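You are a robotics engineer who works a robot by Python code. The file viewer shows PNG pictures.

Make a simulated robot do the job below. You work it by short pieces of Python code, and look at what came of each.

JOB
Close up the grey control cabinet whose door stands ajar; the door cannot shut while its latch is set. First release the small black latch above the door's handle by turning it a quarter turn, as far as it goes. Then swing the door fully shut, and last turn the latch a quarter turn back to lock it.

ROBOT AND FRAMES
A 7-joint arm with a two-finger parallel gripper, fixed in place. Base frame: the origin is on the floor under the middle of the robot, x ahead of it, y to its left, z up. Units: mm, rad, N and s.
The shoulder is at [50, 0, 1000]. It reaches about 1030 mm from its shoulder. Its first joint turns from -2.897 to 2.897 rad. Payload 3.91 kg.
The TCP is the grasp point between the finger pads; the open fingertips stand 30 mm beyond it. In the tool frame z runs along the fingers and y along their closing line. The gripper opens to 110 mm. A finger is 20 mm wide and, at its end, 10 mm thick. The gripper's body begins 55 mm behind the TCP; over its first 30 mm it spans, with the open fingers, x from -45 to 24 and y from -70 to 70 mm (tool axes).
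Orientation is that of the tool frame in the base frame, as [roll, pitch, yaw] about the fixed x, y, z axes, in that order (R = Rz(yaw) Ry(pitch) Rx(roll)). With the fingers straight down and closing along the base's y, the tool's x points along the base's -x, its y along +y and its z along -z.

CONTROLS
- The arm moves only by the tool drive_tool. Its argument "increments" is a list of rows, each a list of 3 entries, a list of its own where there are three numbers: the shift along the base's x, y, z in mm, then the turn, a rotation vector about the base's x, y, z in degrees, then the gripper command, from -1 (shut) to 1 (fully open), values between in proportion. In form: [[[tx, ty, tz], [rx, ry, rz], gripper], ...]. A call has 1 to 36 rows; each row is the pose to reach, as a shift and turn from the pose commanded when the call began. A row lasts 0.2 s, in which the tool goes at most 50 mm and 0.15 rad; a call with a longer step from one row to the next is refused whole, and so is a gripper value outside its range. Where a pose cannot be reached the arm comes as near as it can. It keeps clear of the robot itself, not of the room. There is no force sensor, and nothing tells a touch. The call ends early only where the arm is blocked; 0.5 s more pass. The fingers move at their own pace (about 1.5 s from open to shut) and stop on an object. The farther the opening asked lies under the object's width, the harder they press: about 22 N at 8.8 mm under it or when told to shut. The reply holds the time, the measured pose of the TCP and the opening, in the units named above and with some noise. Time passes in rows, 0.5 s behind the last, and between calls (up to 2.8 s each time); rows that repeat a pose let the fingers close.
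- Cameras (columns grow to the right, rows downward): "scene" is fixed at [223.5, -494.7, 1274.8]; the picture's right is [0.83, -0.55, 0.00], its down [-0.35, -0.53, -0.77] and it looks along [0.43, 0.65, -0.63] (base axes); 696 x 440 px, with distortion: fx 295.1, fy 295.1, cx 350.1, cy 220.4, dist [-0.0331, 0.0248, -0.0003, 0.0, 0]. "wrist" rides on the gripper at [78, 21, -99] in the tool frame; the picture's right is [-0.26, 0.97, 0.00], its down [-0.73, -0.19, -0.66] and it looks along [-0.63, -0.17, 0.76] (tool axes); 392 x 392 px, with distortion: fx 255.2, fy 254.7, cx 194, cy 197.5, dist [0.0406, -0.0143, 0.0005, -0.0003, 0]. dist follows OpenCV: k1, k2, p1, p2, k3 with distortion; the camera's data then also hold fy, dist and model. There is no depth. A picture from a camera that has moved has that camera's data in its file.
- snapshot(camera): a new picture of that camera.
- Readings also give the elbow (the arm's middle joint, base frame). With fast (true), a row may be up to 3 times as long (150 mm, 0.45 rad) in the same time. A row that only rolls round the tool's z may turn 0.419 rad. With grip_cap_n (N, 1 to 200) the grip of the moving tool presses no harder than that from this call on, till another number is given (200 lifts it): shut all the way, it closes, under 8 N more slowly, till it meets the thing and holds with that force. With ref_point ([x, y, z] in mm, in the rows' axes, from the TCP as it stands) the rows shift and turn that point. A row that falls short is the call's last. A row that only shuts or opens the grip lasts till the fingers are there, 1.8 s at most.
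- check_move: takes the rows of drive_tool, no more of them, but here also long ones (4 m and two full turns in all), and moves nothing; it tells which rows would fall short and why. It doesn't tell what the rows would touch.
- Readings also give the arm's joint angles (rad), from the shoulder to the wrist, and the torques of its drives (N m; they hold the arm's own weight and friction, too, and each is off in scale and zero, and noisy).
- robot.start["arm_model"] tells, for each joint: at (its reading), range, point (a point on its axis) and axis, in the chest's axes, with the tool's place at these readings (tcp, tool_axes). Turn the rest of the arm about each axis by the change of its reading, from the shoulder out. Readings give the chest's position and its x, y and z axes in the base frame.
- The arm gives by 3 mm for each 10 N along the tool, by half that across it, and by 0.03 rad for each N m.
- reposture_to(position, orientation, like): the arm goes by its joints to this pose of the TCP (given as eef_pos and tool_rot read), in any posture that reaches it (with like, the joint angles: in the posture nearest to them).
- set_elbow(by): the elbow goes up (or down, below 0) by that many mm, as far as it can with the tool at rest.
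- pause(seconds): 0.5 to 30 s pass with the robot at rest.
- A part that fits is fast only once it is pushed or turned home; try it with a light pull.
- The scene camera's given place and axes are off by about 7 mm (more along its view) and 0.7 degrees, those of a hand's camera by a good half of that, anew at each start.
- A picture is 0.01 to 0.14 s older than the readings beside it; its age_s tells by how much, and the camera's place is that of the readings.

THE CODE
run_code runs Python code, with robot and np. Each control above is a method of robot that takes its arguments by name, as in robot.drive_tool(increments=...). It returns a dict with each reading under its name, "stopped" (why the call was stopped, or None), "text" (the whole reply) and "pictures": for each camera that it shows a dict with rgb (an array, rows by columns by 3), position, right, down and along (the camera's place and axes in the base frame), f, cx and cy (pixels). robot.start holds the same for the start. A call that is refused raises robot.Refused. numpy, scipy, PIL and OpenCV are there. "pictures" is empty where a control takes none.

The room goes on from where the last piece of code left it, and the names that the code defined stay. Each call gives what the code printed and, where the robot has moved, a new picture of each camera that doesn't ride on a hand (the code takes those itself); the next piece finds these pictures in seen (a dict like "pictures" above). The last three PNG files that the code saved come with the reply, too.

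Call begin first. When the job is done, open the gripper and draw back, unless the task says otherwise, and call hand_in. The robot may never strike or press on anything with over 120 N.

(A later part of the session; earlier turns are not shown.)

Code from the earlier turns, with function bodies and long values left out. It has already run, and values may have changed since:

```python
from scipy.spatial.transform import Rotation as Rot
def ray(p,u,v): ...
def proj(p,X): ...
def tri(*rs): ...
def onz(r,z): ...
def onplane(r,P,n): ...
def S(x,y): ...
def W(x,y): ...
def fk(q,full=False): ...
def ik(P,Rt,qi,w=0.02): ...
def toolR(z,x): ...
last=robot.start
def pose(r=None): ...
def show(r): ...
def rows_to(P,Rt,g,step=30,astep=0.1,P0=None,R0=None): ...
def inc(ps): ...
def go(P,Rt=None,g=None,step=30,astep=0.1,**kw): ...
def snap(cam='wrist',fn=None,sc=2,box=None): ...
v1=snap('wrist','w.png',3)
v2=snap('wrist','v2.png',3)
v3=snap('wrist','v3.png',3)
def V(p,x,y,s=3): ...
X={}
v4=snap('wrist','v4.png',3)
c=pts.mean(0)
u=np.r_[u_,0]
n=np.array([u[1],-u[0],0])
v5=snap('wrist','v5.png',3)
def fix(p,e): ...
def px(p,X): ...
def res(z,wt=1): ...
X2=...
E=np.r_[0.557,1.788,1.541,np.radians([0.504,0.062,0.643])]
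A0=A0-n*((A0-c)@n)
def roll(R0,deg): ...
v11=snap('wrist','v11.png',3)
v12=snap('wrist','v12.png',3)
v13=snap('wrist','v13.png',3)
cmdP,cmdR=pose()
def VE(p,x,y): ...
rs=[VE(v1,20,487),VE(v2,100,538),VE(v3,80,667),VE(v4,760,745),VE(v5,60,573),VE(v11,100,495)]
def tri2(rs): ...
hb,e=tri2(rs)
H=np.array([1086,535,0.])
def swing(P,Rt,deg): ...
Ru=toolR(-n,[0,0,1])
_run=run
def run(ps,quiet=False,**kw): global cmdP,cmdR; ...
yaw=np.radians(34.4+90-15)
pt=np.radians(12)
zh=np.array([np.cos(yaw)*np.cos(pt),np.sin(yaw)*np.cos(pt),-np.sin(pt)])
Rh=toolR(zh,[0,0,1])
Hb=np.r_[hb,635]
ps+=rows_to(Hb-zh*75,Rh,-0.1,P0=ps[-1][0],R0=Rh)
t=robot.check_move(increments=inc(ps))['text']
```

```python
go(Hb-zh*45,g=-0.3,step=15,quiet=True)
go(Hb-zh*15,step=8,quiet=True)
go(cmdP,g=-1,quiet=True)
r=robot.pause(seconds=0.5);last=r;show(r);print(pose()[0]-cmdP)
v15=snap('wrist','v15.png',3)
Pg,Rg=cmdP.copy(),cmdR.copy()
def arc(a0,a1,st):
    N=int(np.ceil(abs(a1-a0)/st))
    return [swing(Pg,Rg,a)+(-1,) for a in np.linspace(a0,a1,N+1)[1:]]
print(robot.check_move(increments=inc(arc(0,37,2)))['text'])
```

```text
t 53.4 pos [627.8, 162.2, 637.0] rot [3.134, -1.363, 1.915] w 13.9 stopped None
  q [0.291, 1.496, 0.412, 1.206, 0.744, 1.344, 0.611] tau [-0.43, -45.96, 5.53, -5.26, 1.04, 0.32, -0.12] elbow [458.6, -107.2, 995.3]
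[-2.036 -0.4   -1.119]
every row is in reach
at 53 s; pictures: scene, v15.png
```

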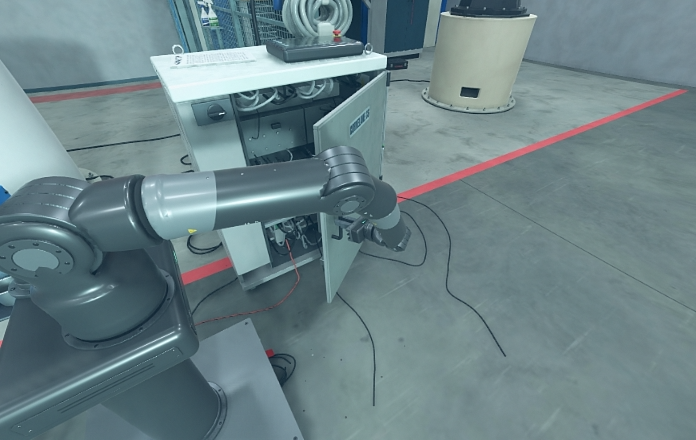

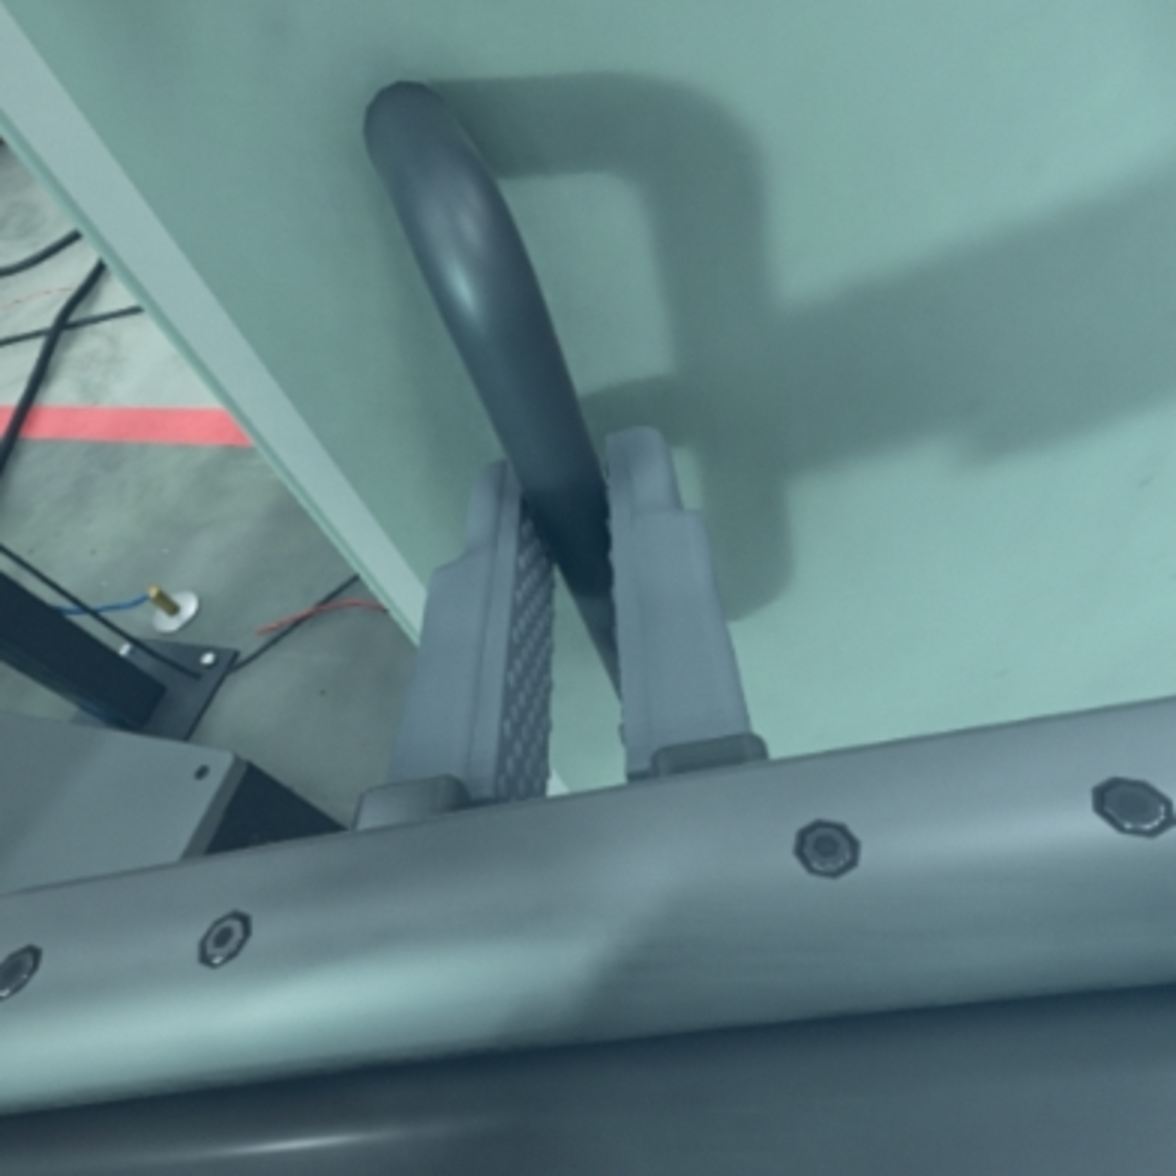

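```python
def rep(a):
    Rz=Rot.from_euler('z',-a,degrees=True).as_matrix()
    e=pose()[0]-cmdP
    print(a,'err u,n,z',np.array([e@Rz@u,e@Rz@n,e[2]]),'w',last['grip_width'],'tau',last['joint torques'],'q',last['joint angles'])
a0=0
for a1 in (3,10,19,28):
    r=run(arc(a0,a1,0.8),quiet=True);rep(a1);a0=a1
    if r['stopped'] or np.linalg.norm(pose()[0]-cmdP)>6: break
v16=snap('wrist','v16.png',3)
s16=snap('scene','s16.png',4,(170,40,430,320))
```

```text
3 err u,n,z [-0.579 -0.724 -0.419] w 13.9 tau [-1.77, -47.27, 7.37, -5.02, 1.22, 0.72, 0.04] q [0.305, 1.466, 0.442, 1.337, 0.799, 1.223, 0.555]
10 err u,n,z [-2.619 -1.003 -1.219] w 13.9 tau [-0.59, -42.5, 7.76, -3.89, 1.01, 0.5, 0.03] q [0.321, 1.449, 0.529, 1.557, 0.944, 0.972, 0.422]
19 err u,n,z [-2.871  0.455 -0.019] w 13.9 tau [1.03, -40.21, 11.04, -4.23, 1.23, 0.52, -0.07] q [0.342, 1.529, 0.703, 1.728, 1.196, 0.665, 0.166]
28 err u,n,z [-4.465 -0.556 -1.019] w 13.9 tau [2.38, -39.9, 12.95, -2.45, 0.7, 1.33, -0.04] q [0.37, 1.772, 0.967, 1.787, 1.665, 0.339, -0.41]
at 62 s; pictures: scene, v16.png, s16.png
```

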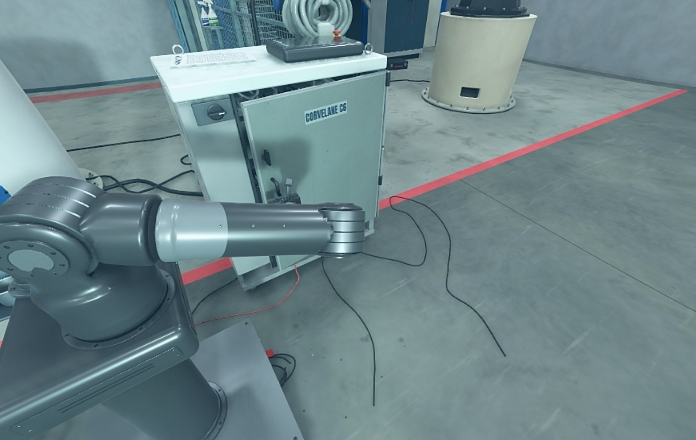

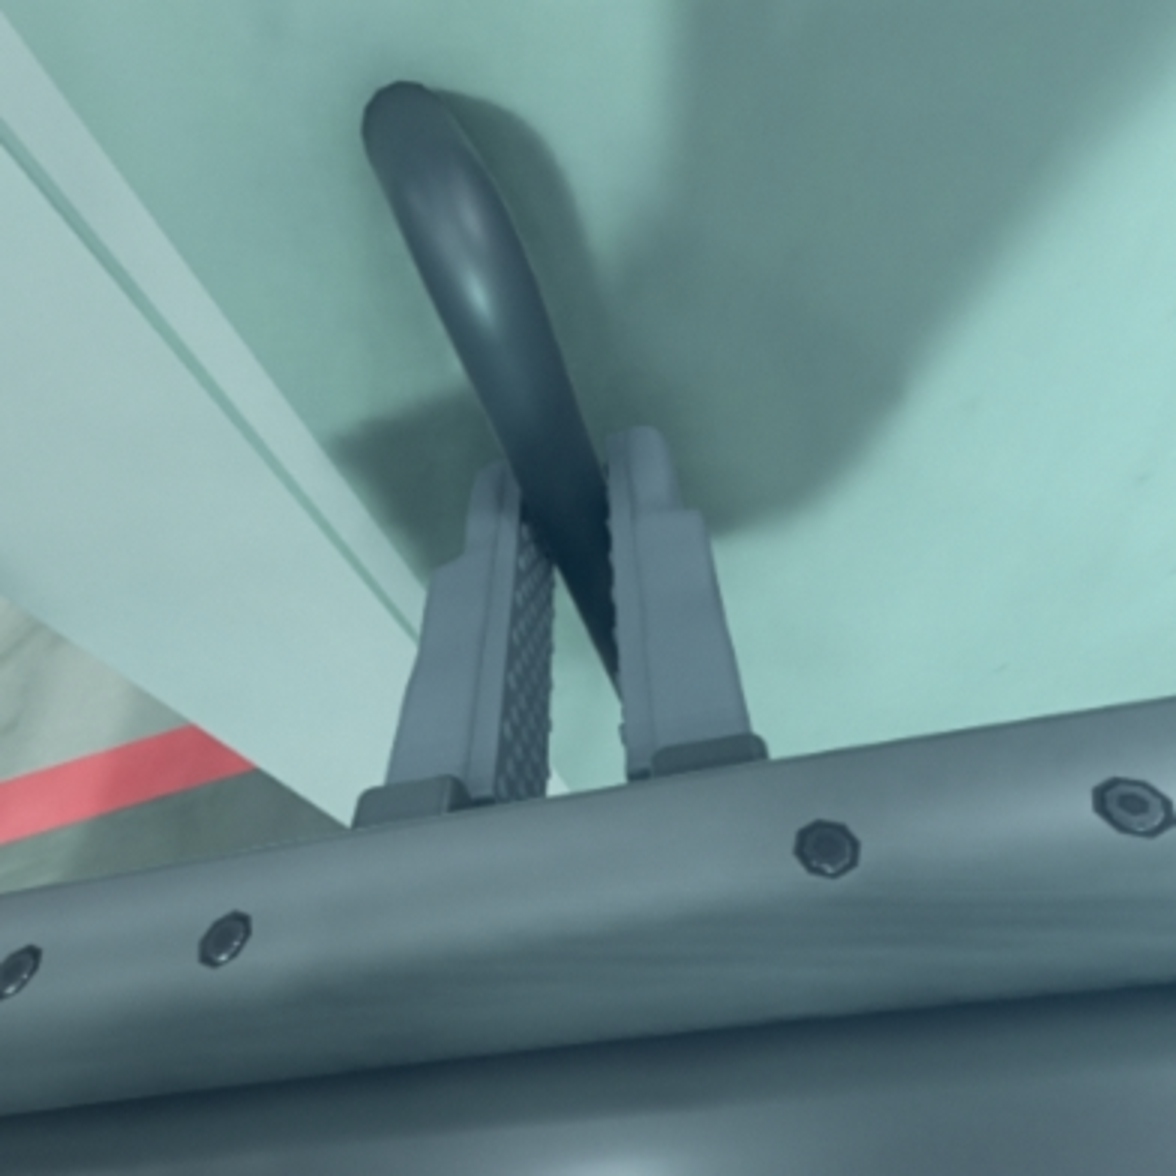

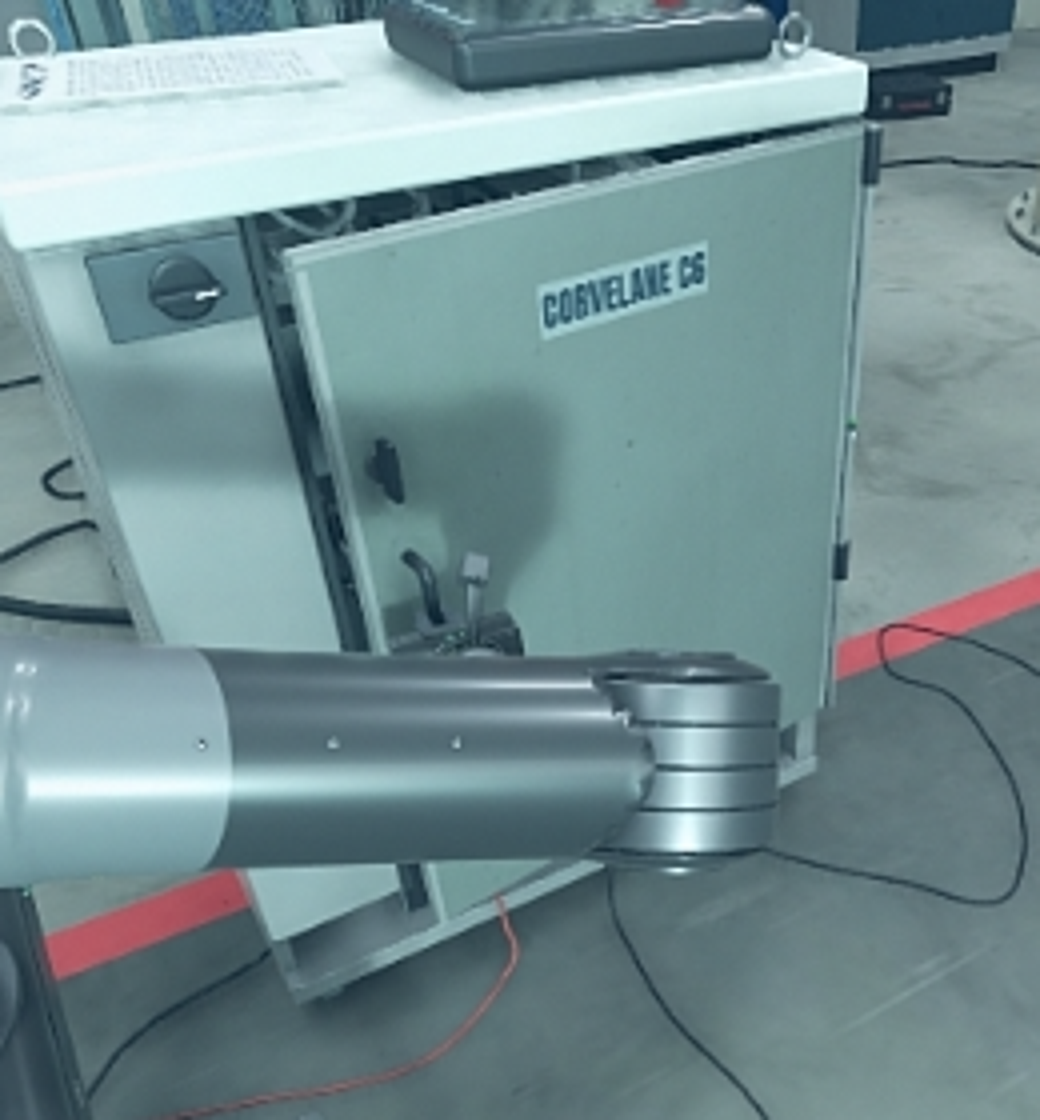

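```python
R28=cmdR.copy();z28=R28[:,2]
Bar=Pg+zh*15-u*4
def bar_pose(a):
    B_,_=swing(Bar,Rg,a);return (B_-z28*15,R28,-1)
ac=28
def stepto(a,st=0.5):
    global ac
    N=max(1,int(np.ceil(abs(a-ac)/st)))
    r=run([bar_pose(x) for x in np.linspace(ac,a,N+1)[1:]],quiet=True);ac=a;rep(a)
    Rz=Rot.from_euler('z',-a,degrees=True).as_matrix()
    return (pose()[0]-cmdP)@Rz@n
for a in (28,30,31.5,32.5,33,33.5,34,34.4,34.8,35.2,35.6,36):
    en=stepto(a)
    if en>2.5 or last['stopped']: break
v17=snap('wrist','v17.png',3)
s17=snap('scene','s17.png',4,(170,40,430,320))
```

```text
28 err u,n,z [-0.477 -0.456  0.481] w 13.9 tau [0.63, -33.13, 11.3, 1.45, 0.01, 0.84, 0.04] q [0.372, 1.772, 0.967, 1.789, 1.665, 0.34, -0.414]
30 err u,n,z [-1.921 -0.669 -0.419] w 13.9 tau [0.53, -34.03, 12.81, 0.95, -0.05, 0.94, 0.01] q [0.33, 1.782, 0.981, 1.775, 1.782, 0.347, -0.515]
31.5 err u,n,z [-1.045 -0.396  1.181] w 13.9 tau [1.35, -37.45, 16.26, 0.1, -0.06, 1.7, -0.02] q [0.293, 1.78, 0.984, 1.759, 1.838, 0.356, -0.552]
32.5 err u,n,z [-1.826  0.207 -0.019] w 13.9 tau [2.06, -38.62, 16.79, -0.03, -0.06, 1.92, -0.02] q [0.265, 1.78, 0.988, 1.745, 1.864, 0.36, -0.564]
33 err u,n,z [-1.034 -1.147 -0.019] w 13.9 tau [3.27, -38.7, 15.14, -0.8, 0.04, 1.64, -0.05] q [0.253, 1.78, 0.991, 1.737, 1.874, 0.363, -0.571]
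33.5 err u,n,z [-0.634 -1.016 -0.519] w 13.9 tau [3.57, -37.96, 14.9, -0.7, 0.06, 1.54, -0.12] q [0.239, 1.782, 0.993, 1.73, 1.887, 0.367, -0.576]
34 err u,n,z [-1.884 -0.001  0.481] w 13.9 tau [3.59, -38.48, 14.99, -0.68, 0.08, 1.6, -0.03] q [0.234, 1.792, 1.005, 1.721, 1.901, 0.358, -0.595]
34.4 err u,n,z [-0.922 -1.191 -0.119] w 13.9 tau [5.31, -38.97, 14.81, -0.92, 0.18, 1.66, -0.11] q [0.223, 1.792, 1.007, 1.714, 1.904, 0.358, -0.593]
34.8 err u,n,z [-3.201 -1.67  -1.019] w 13.9 tau [4.67, -39.33, 14.2, -0.72, 0.06, 1.57, -0.07] q [0.213, 1.792, 1.009, 1.709, 1.916, 0.361, -0.6]
35.2 err u,n,z [-2.213 -1.961 -0.319] w 13.9 tau [5.84, -39.51, 14.31, -1.5, 0.11, 1.54, -0.06] q [0.202, 1.792, 1.011, 1.7, 1.923, 0.363, -0.602]
35.6 err u,n,z [-1.834 -1.152  0.081] w 13.9 tau [5.52, -39.16, 14.12, -0.94, 0.04, 1.46, -0.03] q [0.194, 1.791, 1.011, 1.696, 1.932, 0.367, -0.607]
36 err u,n,z [-2.109  1.972  0.281] w 13.9 tau [2.1, -39.02, 16.23, -0.78, 0.05, 1.63, -0.09] q [0.188, 1.791, 1.012, 1.693, 1.93, 0.365, -0.604]
at 70 s; pictures: scene, v17.png, s17.png
```

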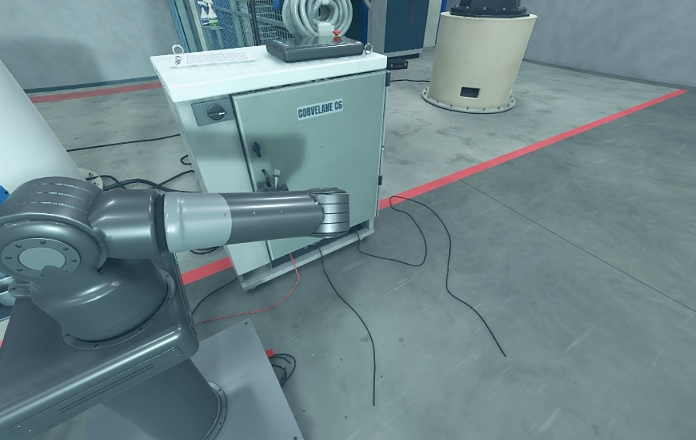

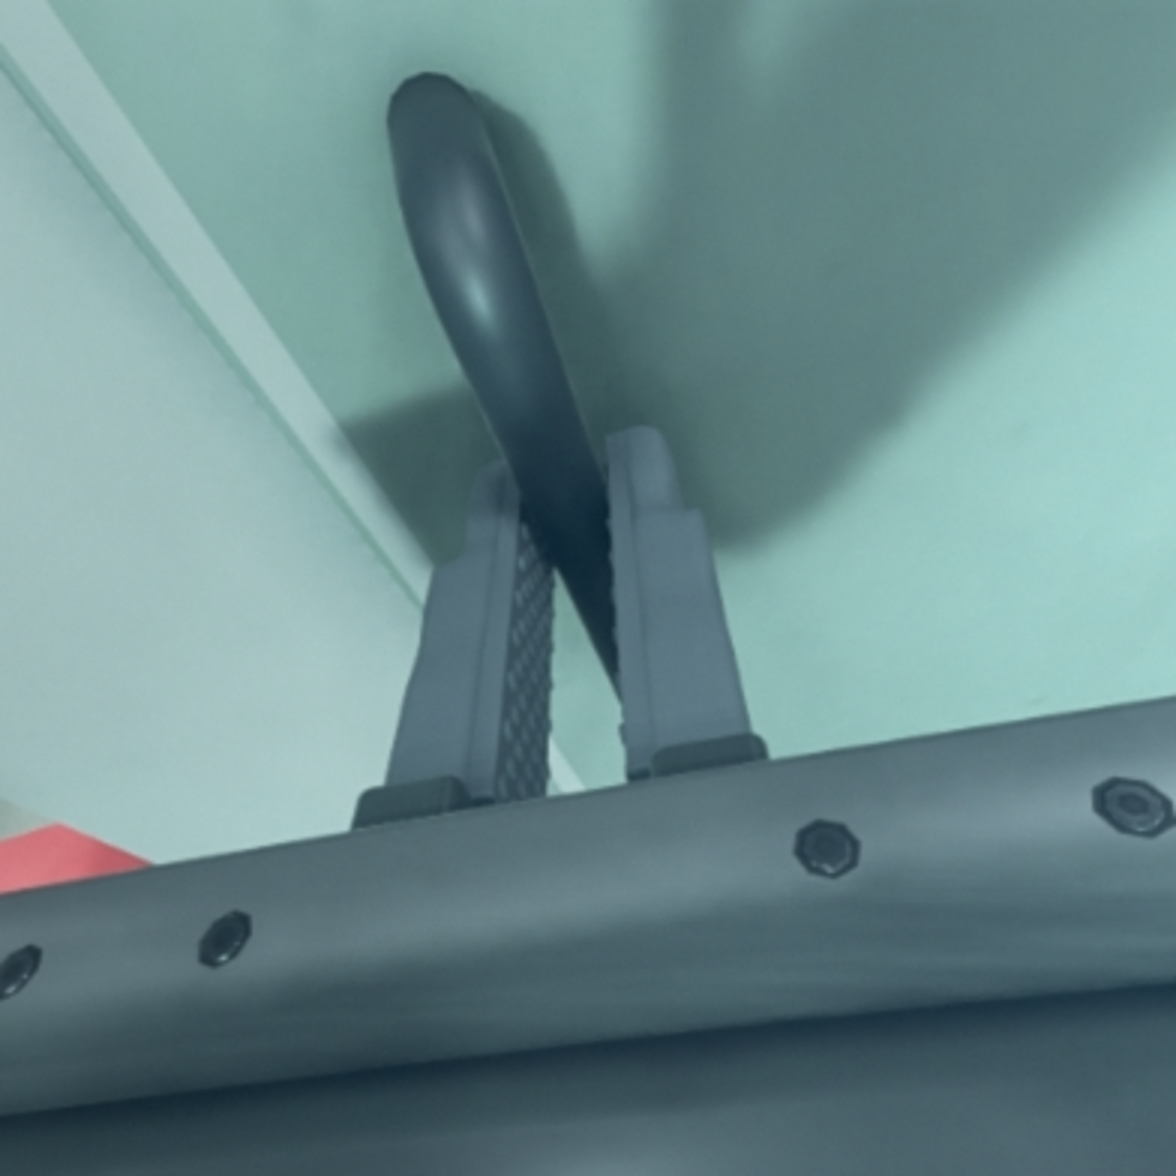

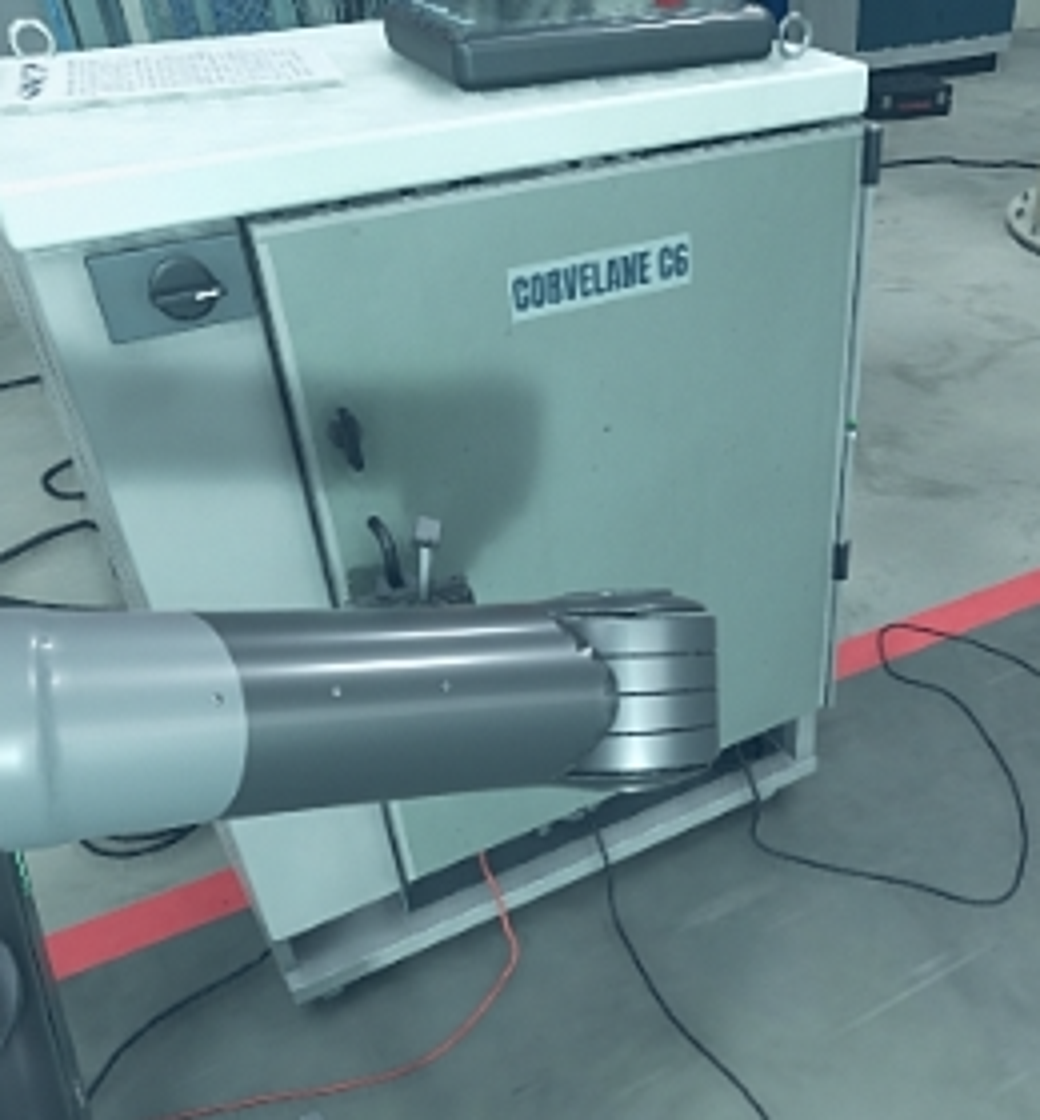

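```python
print(pose()[0])
stepto(36.3);print(pose()[0])
v18=snap('wrist','v18.png',3)
stepto(35.9);print(pose()[0])
```

```text
[493.9 499.6 638.4]
36.3 err u,n,z [-1.906  5.056  0.381] w 13.9 tau [-4.55, -37.37, 17.89, -0.96, 0.05, 1.69, -0.07] q [0.188, 1.791, 1.011, 1.693, 1.93, 0.365, -0.602]
[493.9 499.6 638.5]
35.9 err u,n,z [-2.173  0.944  0.381] w 13.9 tau [1.44, -38.79, 15.36, -0.93, -0.01, 1.52, 0.06] q [0.188, 1.791, 1.011, 1.693, 1.929, 0.365, -0.6]
[493.9 499.6 638.5]
at 71 s; pictures: scene, v18.png
```

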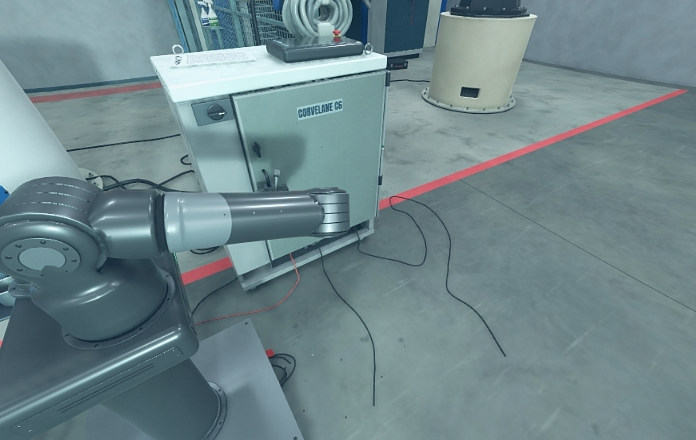

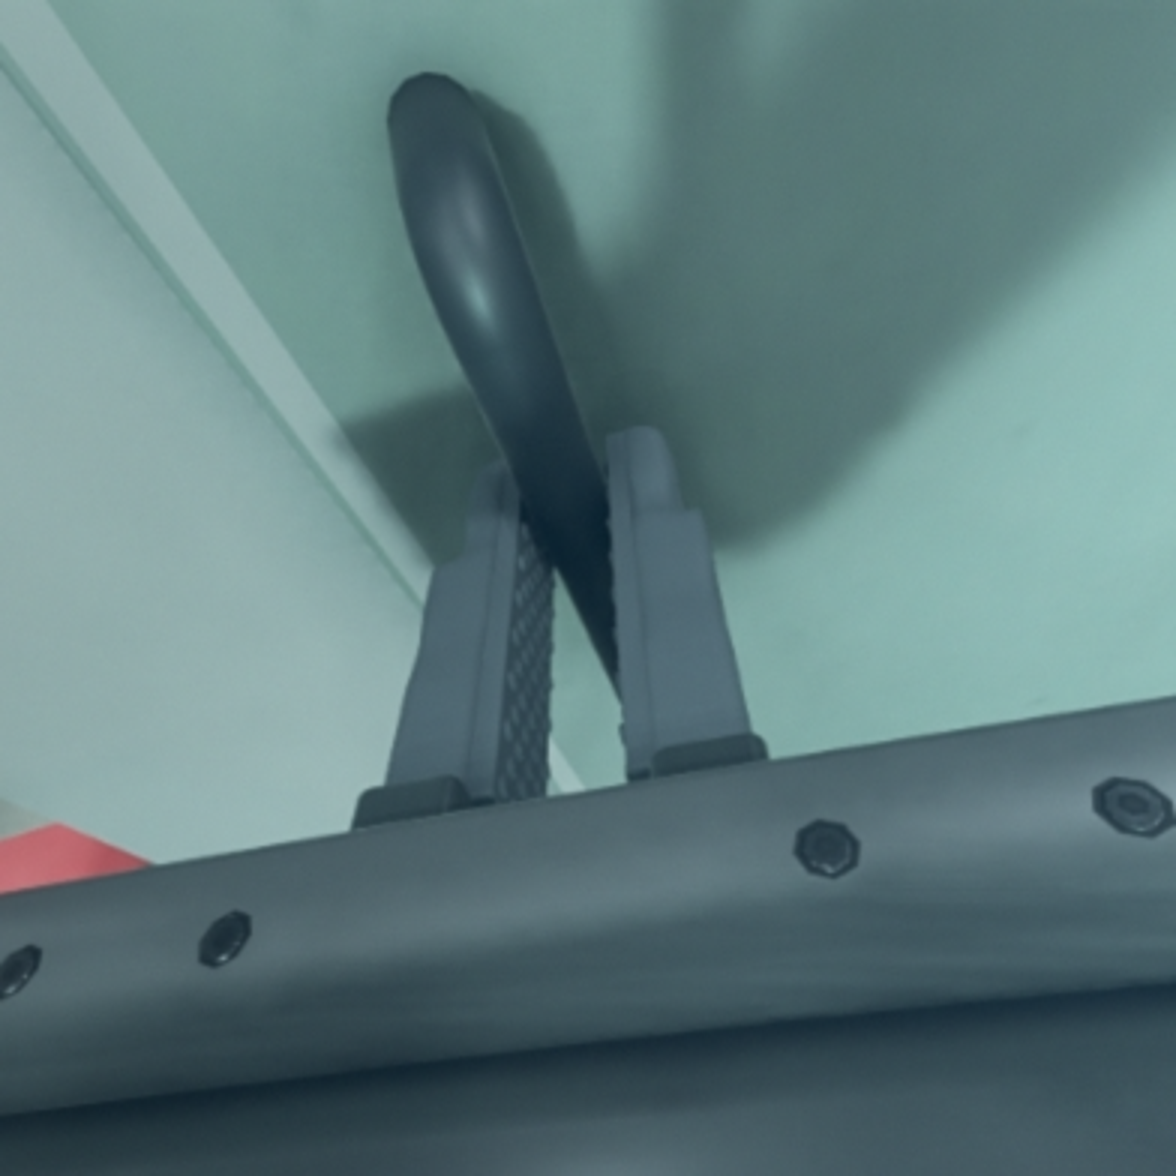

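```python
go(cmdP,g=-0.3,quiet=True)
go(cmdP-z28*90,step=15,quiet=True)
Rz=Rot.from_euler('z',-35.8,degrees=True).as_matrix();u2=Rz@u;n2=Rz@n
A1=swing(A0,np.eye(3),35.8)[0]-u2*3.5
print(A1,u2,n2)
Ru2=toolR(-n2,[0,0,1])
go(A1+n2*120,Ru2)
r=robot.set_elbow(by=120);last=r;show(r)
v19=snap('wrist','v19.png',3)
print('pred wing ends',px(fix(v19,E),A1+n2*31+[0,0,26]),px(fix(v19,E),A1+n2*31-[0,0,26]),px(fix(v19,E),A1+n2*5))
```

```text
[489.318 548.01  790.   ] [ 1.    -0.024  0.   ] [-0.024 -1.     0.   ]
t 75.8 pos [485.9, 428.1, 791.3] rot [2.407, -1.569, 2.274] w 39.0 stopped None
  q [0.417, 1.609, 1.091, 1.948, 1.464, 0.428, -0.113] tau [-0.75, -32.27, 11.69, 0.01, 0.14, 0.88, -0.08] elbow [447.7, -137.5, 963.9]
  err [-0.503  0.054  1.3  ] [-0.078 -0.067 -0.406]
t 77.0 pos [485.1, 428.6, 789.3] rot [2.065, -1.567, 2.618] w 39.0 stopped None
  q [0.18, 1.293, 0.768, 1.946, 1.717, 0.843, -0.099] tau [0.53, -35.78, 9.43, -1.85, 0.22, 0.81, -0.14] elbow [456.9, -49.7, 1086.6]
pred wing ends [548.996 246.7  ] [604.099 440.18 ] [577.933 313.532]
at 77 s; pictures: scene, v19.png
```

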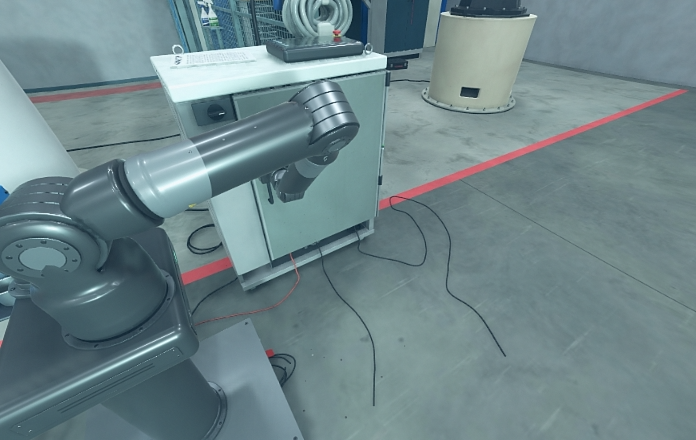

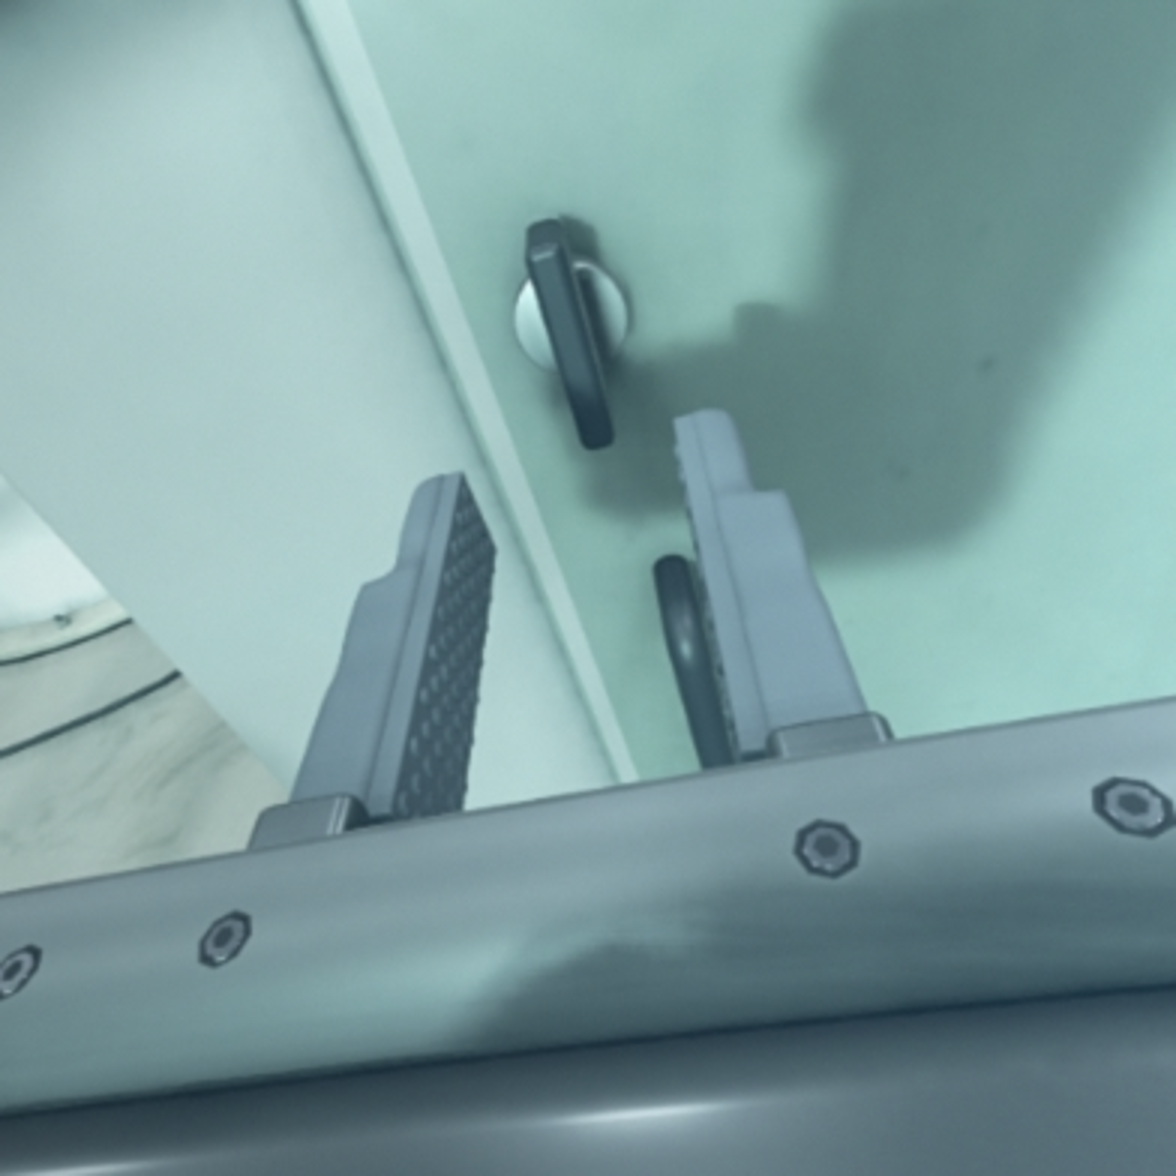

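```python
A1=A1-u2*1.3
go(A1+n2*65,step=15,quiet=True)
go(A1+n2*42,step=6)
v20=snap('wrist','v20.png',3)
```

```text
t 79.5 pos [485.5, 506.9, 790.1] rot [2.065, -1.568, 2.617] w 39.0 stopped None
  q [0.042, 1.342, 0.819, 1.822, 1.815, 0.782, -0.122] tau [0.52, -38.47, 10.05, -2.04, 0.2, 0.75, -0.07] elbow [465.2, 9.4, 1070.8]
  err [-1.498  0.846  0.1  ] [-0.08  -0.139 -0.349]
at 80 s; pictures: scene, v20.png
```

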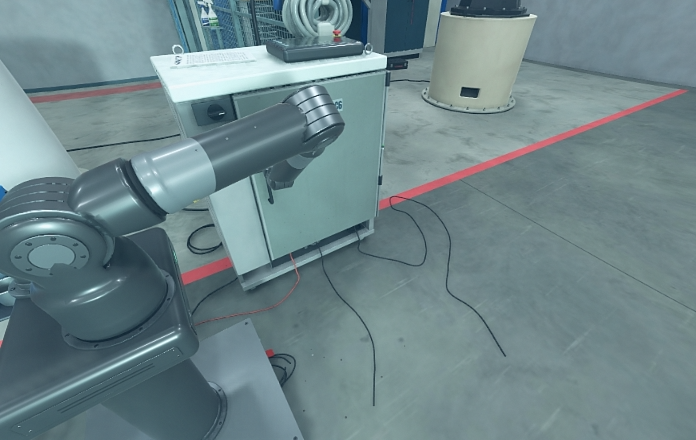

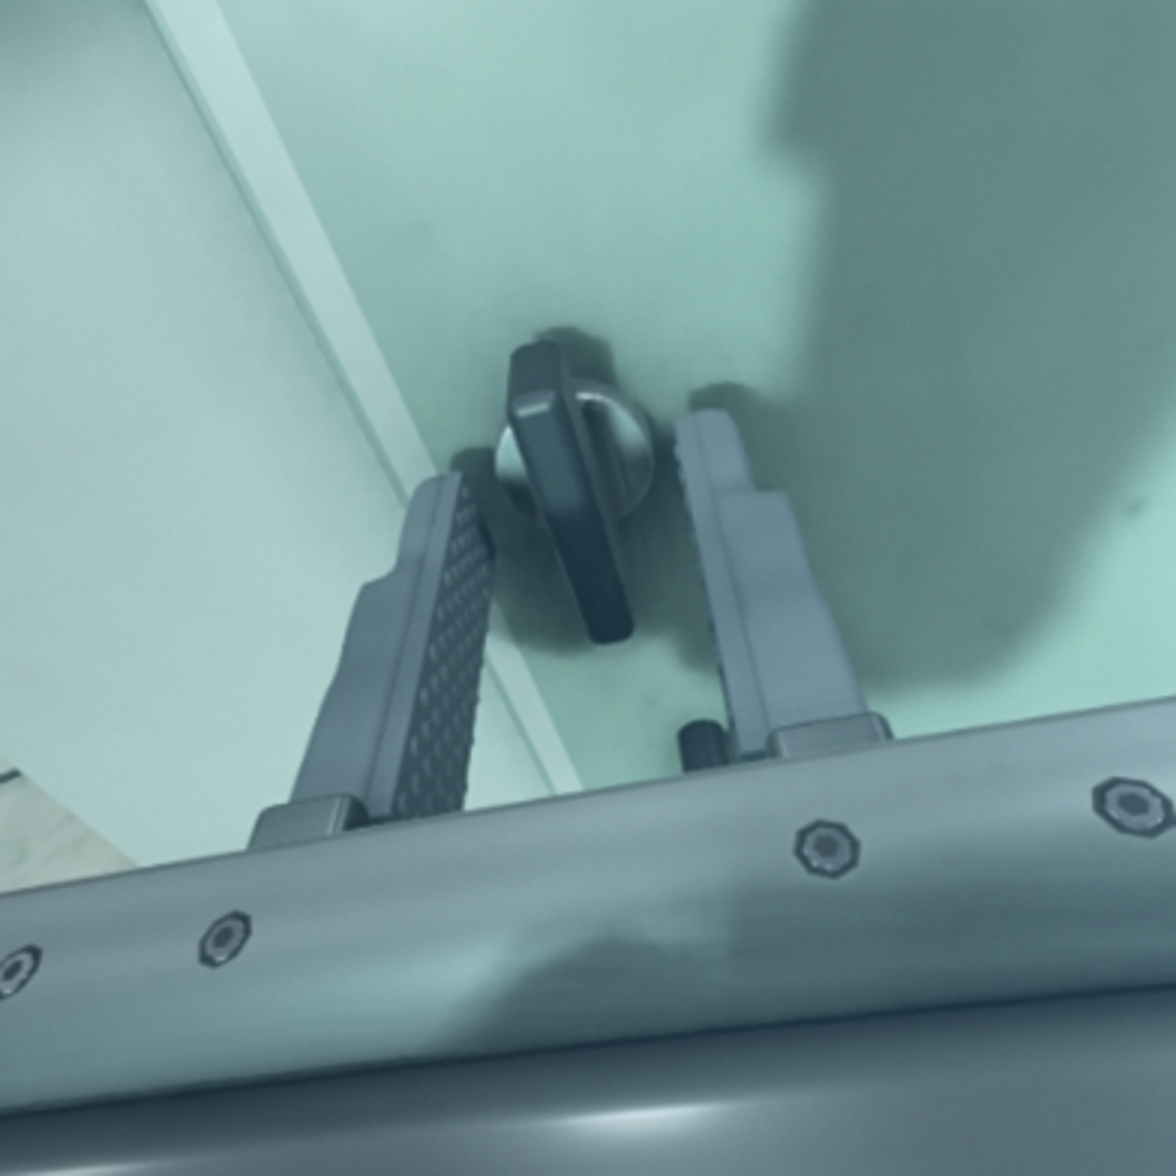

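```python
A1=A1-u2*0.8;A1[2]=789.5
go(A1+n2*42,g=-1,quiet=True)
r=robot.pause(seconds=0.5);last=r;show(r)
go(A1+n2*39)
for a in (8,16,25,35,50,65,80,87,90):
    r=go(A1+n2*39,roll(Ru2,a),astep=0.06)
    if r['grip_width']>10.8 or r['stopped']: break
print(a)
v21=snap('wrist','v21.png',3)
```

```text
t 81.2 pos [485.1, 506.5, 789.9] rot [2.977, -1.57, 1.713] w 10.3 stopped None
  q [0.042, 1.342, 0.817, 1.82, 1.803, 0.784, -0.11] tau [-2.07, -36.48, 10.29, -1.45, -0.18, 0.99, -0.21] elbow [464.5, 8.1, 1069.2]
t 81.6 pos [485.1, 506.5, 789.9] rot [2.951, -1.569, 1.74] w 10.3 stopped None
  q [0.042, 1.342, 0.817, 1.82, 1.801, 0.784, -0.108] tau [-6.37, -36.56, 11.23, -2.27, 0.11, 0.52, -0.17] elbow [464.5, 8.1, 1069.2]
  err [-1.171 -2.573  0.4  ] [-0.101 -0.017  0.167]
t 82.6 pos [485.1, 506.5, 789.9] rot [-1.58, -1.436, -0.01] w 10.3 stopped None
  q [0.051, 1.351, 0.829, 1.819, 1.789, 0.77, 0.026] tau [-5.55, -34.68, 11.65, -1.28, 0.11, 0.5, 0.01] elbow [467.7, 10.2, 1065.1]
  err [-1.171 -2.573  0.4  ] [-0.077 -0.275  0.297]
t 83.5 pos [485.1, 506.5, 789.9] rot [-1.578, -1.294, -0.009] w 10.3 stopped None
  q [0.059, 1.361, 0.843, 1.817, 1.778, 0.754, 0.168] tau [-5.23, -35.6, 12.26, -1.66, 0.12, 0.61, -0.14] elbow [468.7, 7.5, 1061.1]
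  err [-1.171 -2.573  0.4  ] [-0.116 -0.139  0.48 ]
t 84.4 pos [485.1, 506.6, 789.8] rot [-1.563, -1.142, -0.019] w 10.2 stopped None
  q [0.07, 1.375, 0.855, 1.813, 1.758, 0.744, 0.325] tau [-5.5, -34.06, 10.54, -2.17, 0.36, -0.06, -0.07] elbow [463.6, 0.3, 1056.4]
  err [-1.171 -2.473  0.3  ] [ 0.178 -0.436  0.709]
t 85.3 pos [485.0, 505.9, 789.7] rot [-1.567, -0.964, -0.022] w 10.2 stopped None
  q [0.082, 1.389, 0.874, 1.817, 1.759, 0.724, 0.487] tau [-6.04, -34.41, 11.39, -0.97, 0.08, 0.15, -0.06] elbow [468.3, -3.6, 1051.3]
  err [-1.271 -3.173  0.2  ] [ 0.119 -0.236  0.31 ]
t 86.6 pos [485.0, 506.0, 789.7] rot [-1.564, -0.703, -0.02] w 9.7 stopped None
  q [0.098, 1.408, 0.897, 1.815, 1.74, 0.702, 0.745] tau [-4.41, -34.53, 10.92, -0.76, 0.16, 0.09, 0.0] elbow [472.1, -9.9, 1043.6]
  err [-1.271 -3.073  0.2  ] [ 0.291 -0.285  0.497]
t 88.0 pos [484.8, 506.0, 789.8] rot [-1.566, -0.441, -0.019] w 9.6 stopped None
  q [0.112, 1.428, 0.92, 1.817, 1.733, 0.677, 0.995] tau [-5.87, -34.05, 11.51, -0.56, 0.08, 0.07, -0.07] elbow [471.9, -14.8, 1036.6]
  err [-1.471 -3.073  0.3  ] [ 0.243 -0.273  0.42 ]
t 89.3 pos [484.7, 506.1, 790.0] rot [-1.568, -0.178, -0.022] w 9.6 stopped None
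  q [0.127, 1.445, 0.941, 1.819, 1.726, 0.649, 1.246] tau [-4.58, -34.21, 11.47, -1.18, 0.14, 0.07, -0.13] elbow [469.4, -18.7, 1028.8]
  err [-1.571 -2.973  0.5  ] [ 0.153 -0.202  0.16 ]
t 90.1 pos [484.8, 506.1, 790.1] rot [-1.573, -0.061, -0.021] w 9.6 stopped None
  q [0.131, 1.452, 0.949, 1.819, 1.721, 0.639, 1.363] tau [-4.83, -34.22, 11.79, -2.13, 0.2, 0.16, -0.18] elbow [469.3, -23.1, 1028.1]
  err [-1.471 -2.973  0.6  ] [-0.137 -0.492  0.182]
t 90.5 pos [484.8, 506.1, 790.1] rot [-1.57, -0.005, -0.021] w 9.6 stopped None
  q [0.134, 1.456, 0.953, 1.819, 1.719, 0.634, 1.419] tau [-4.88, -34.48, 11.02, -1.24, 0.24, 0.02, -0.13] elbow [472.4, -19.3, 1024.4]
  err [-1.471 -2.973  0.6  ] [ 0.039 -0.287  0.189]
90
at 91 s; pictures: scene, v21.png
```

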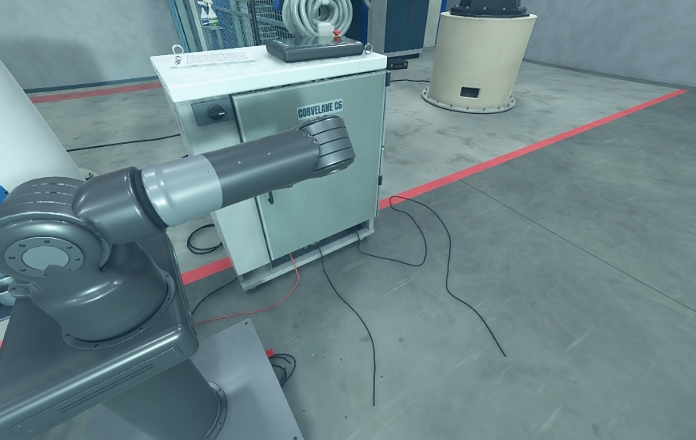

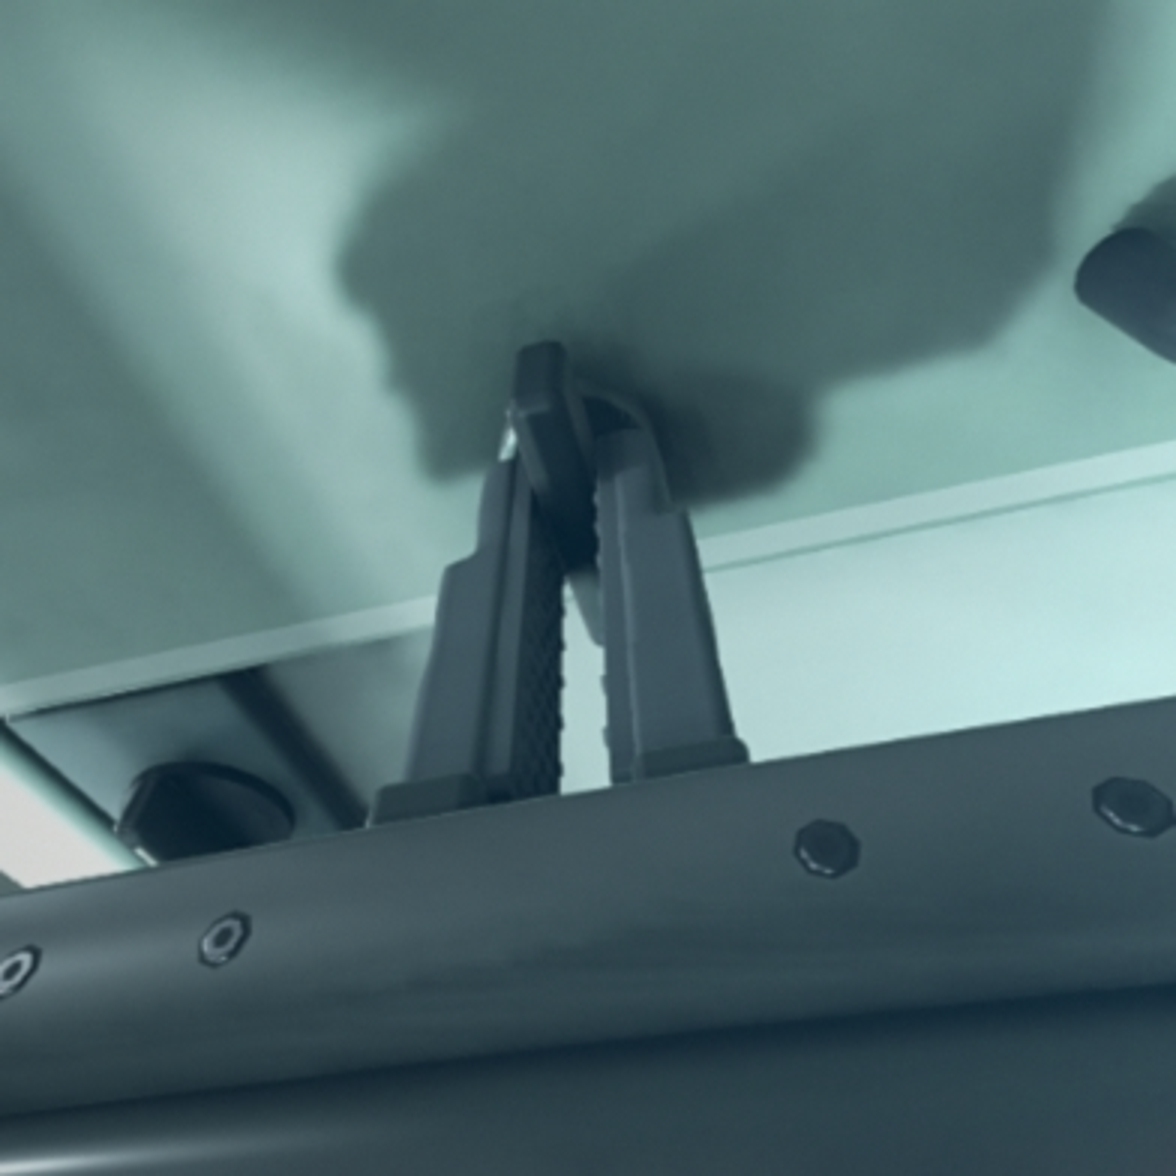

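```python
for a in (92,94):
    r=go(A1+n2*39,roll(Ru2,a))
    if r['grip_width']>10.1 or r['joint torques'][6]>0.4: break
go(A1+n2*40.5,roll(Ru2,90.6))
go(cmdP,g=-0.3,quiet=True)
go(A1+n2*130,step=12,quiet=True)
go(A1+n2*150-u2*40,Ru2,g=1,astep=0.14)
v22=snap('wrist','v22.png',3)
go(A1+n2*150-u2*60+[0,0,60],toolR(-n2,-u2),astep=0.14)
v23=snap('wrist','v23.png',3)
```

```text
t 91.0 pos [484.7, 506.1, 790.1] rot [-1.571, 0.013, -0.019] w 9.9 stopped None
  q [0.134, 1.456, 0.955, 1.819, 1.717, 0.632, 1.436] tau [-4.41, -33.33, 11.44, -1.4, 0.5, 0.26, 0.45] elbow [471.7, -20.9, 1025.3]
  err [-1.571 -2.973  0.6  ] [-0.039 -1.255  0.304]
t 91.5 pos [484.8, 506.2, 790.1] rot [-1.571, 0.001, -0.021] w 9.6 stopped None
  q [0.134, 1.456, 0.953, 1.819, 1.717, 0.634, 1.426] tau [-2.26, -34.53, 10.14, -1.31, 0.28, 0.33, 0.04] elbow [470.9, -26.6, 1027.5]
  err [-1.435 -1.373  0.6  ] [-0.024 -0.542  0.189]
t 97.2 pos [443.0, 398.9, 788.5] rot [-2.857, -1.567, 1.255] w 110.1 stopped None
  q [0.305, 1.349, 0.834, 2.087, 1.719, 0.77, -0.241] tau [0.63, -33.9, 9.32, -0.41, -0.03, 0.9, -0.07] elbow [455.6, -97.3, 1065.9]
  err [-0.586 -0.177 -1.   ] [-0.207  0.067 -0.396]
t 100.0 pos [422.8, 399.6, 849.3] rot [1.565, 0.001, 3.117] w 110.1 stopped None
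  q [0.227, 1.117, 0.782, 2.201, 1.859, 0.915, -1.773] tau [-0.59, -31.73, 7.71, -1.89, 0.06, 0.84, -0.03] elbow [438.4, -63.4, 1162.6]
  err [-0.792  0.037 -0.2  ] [ 0.331 -0.065 -0.017]
at 100 s; pictures: scene, v22.png, v23.png
```

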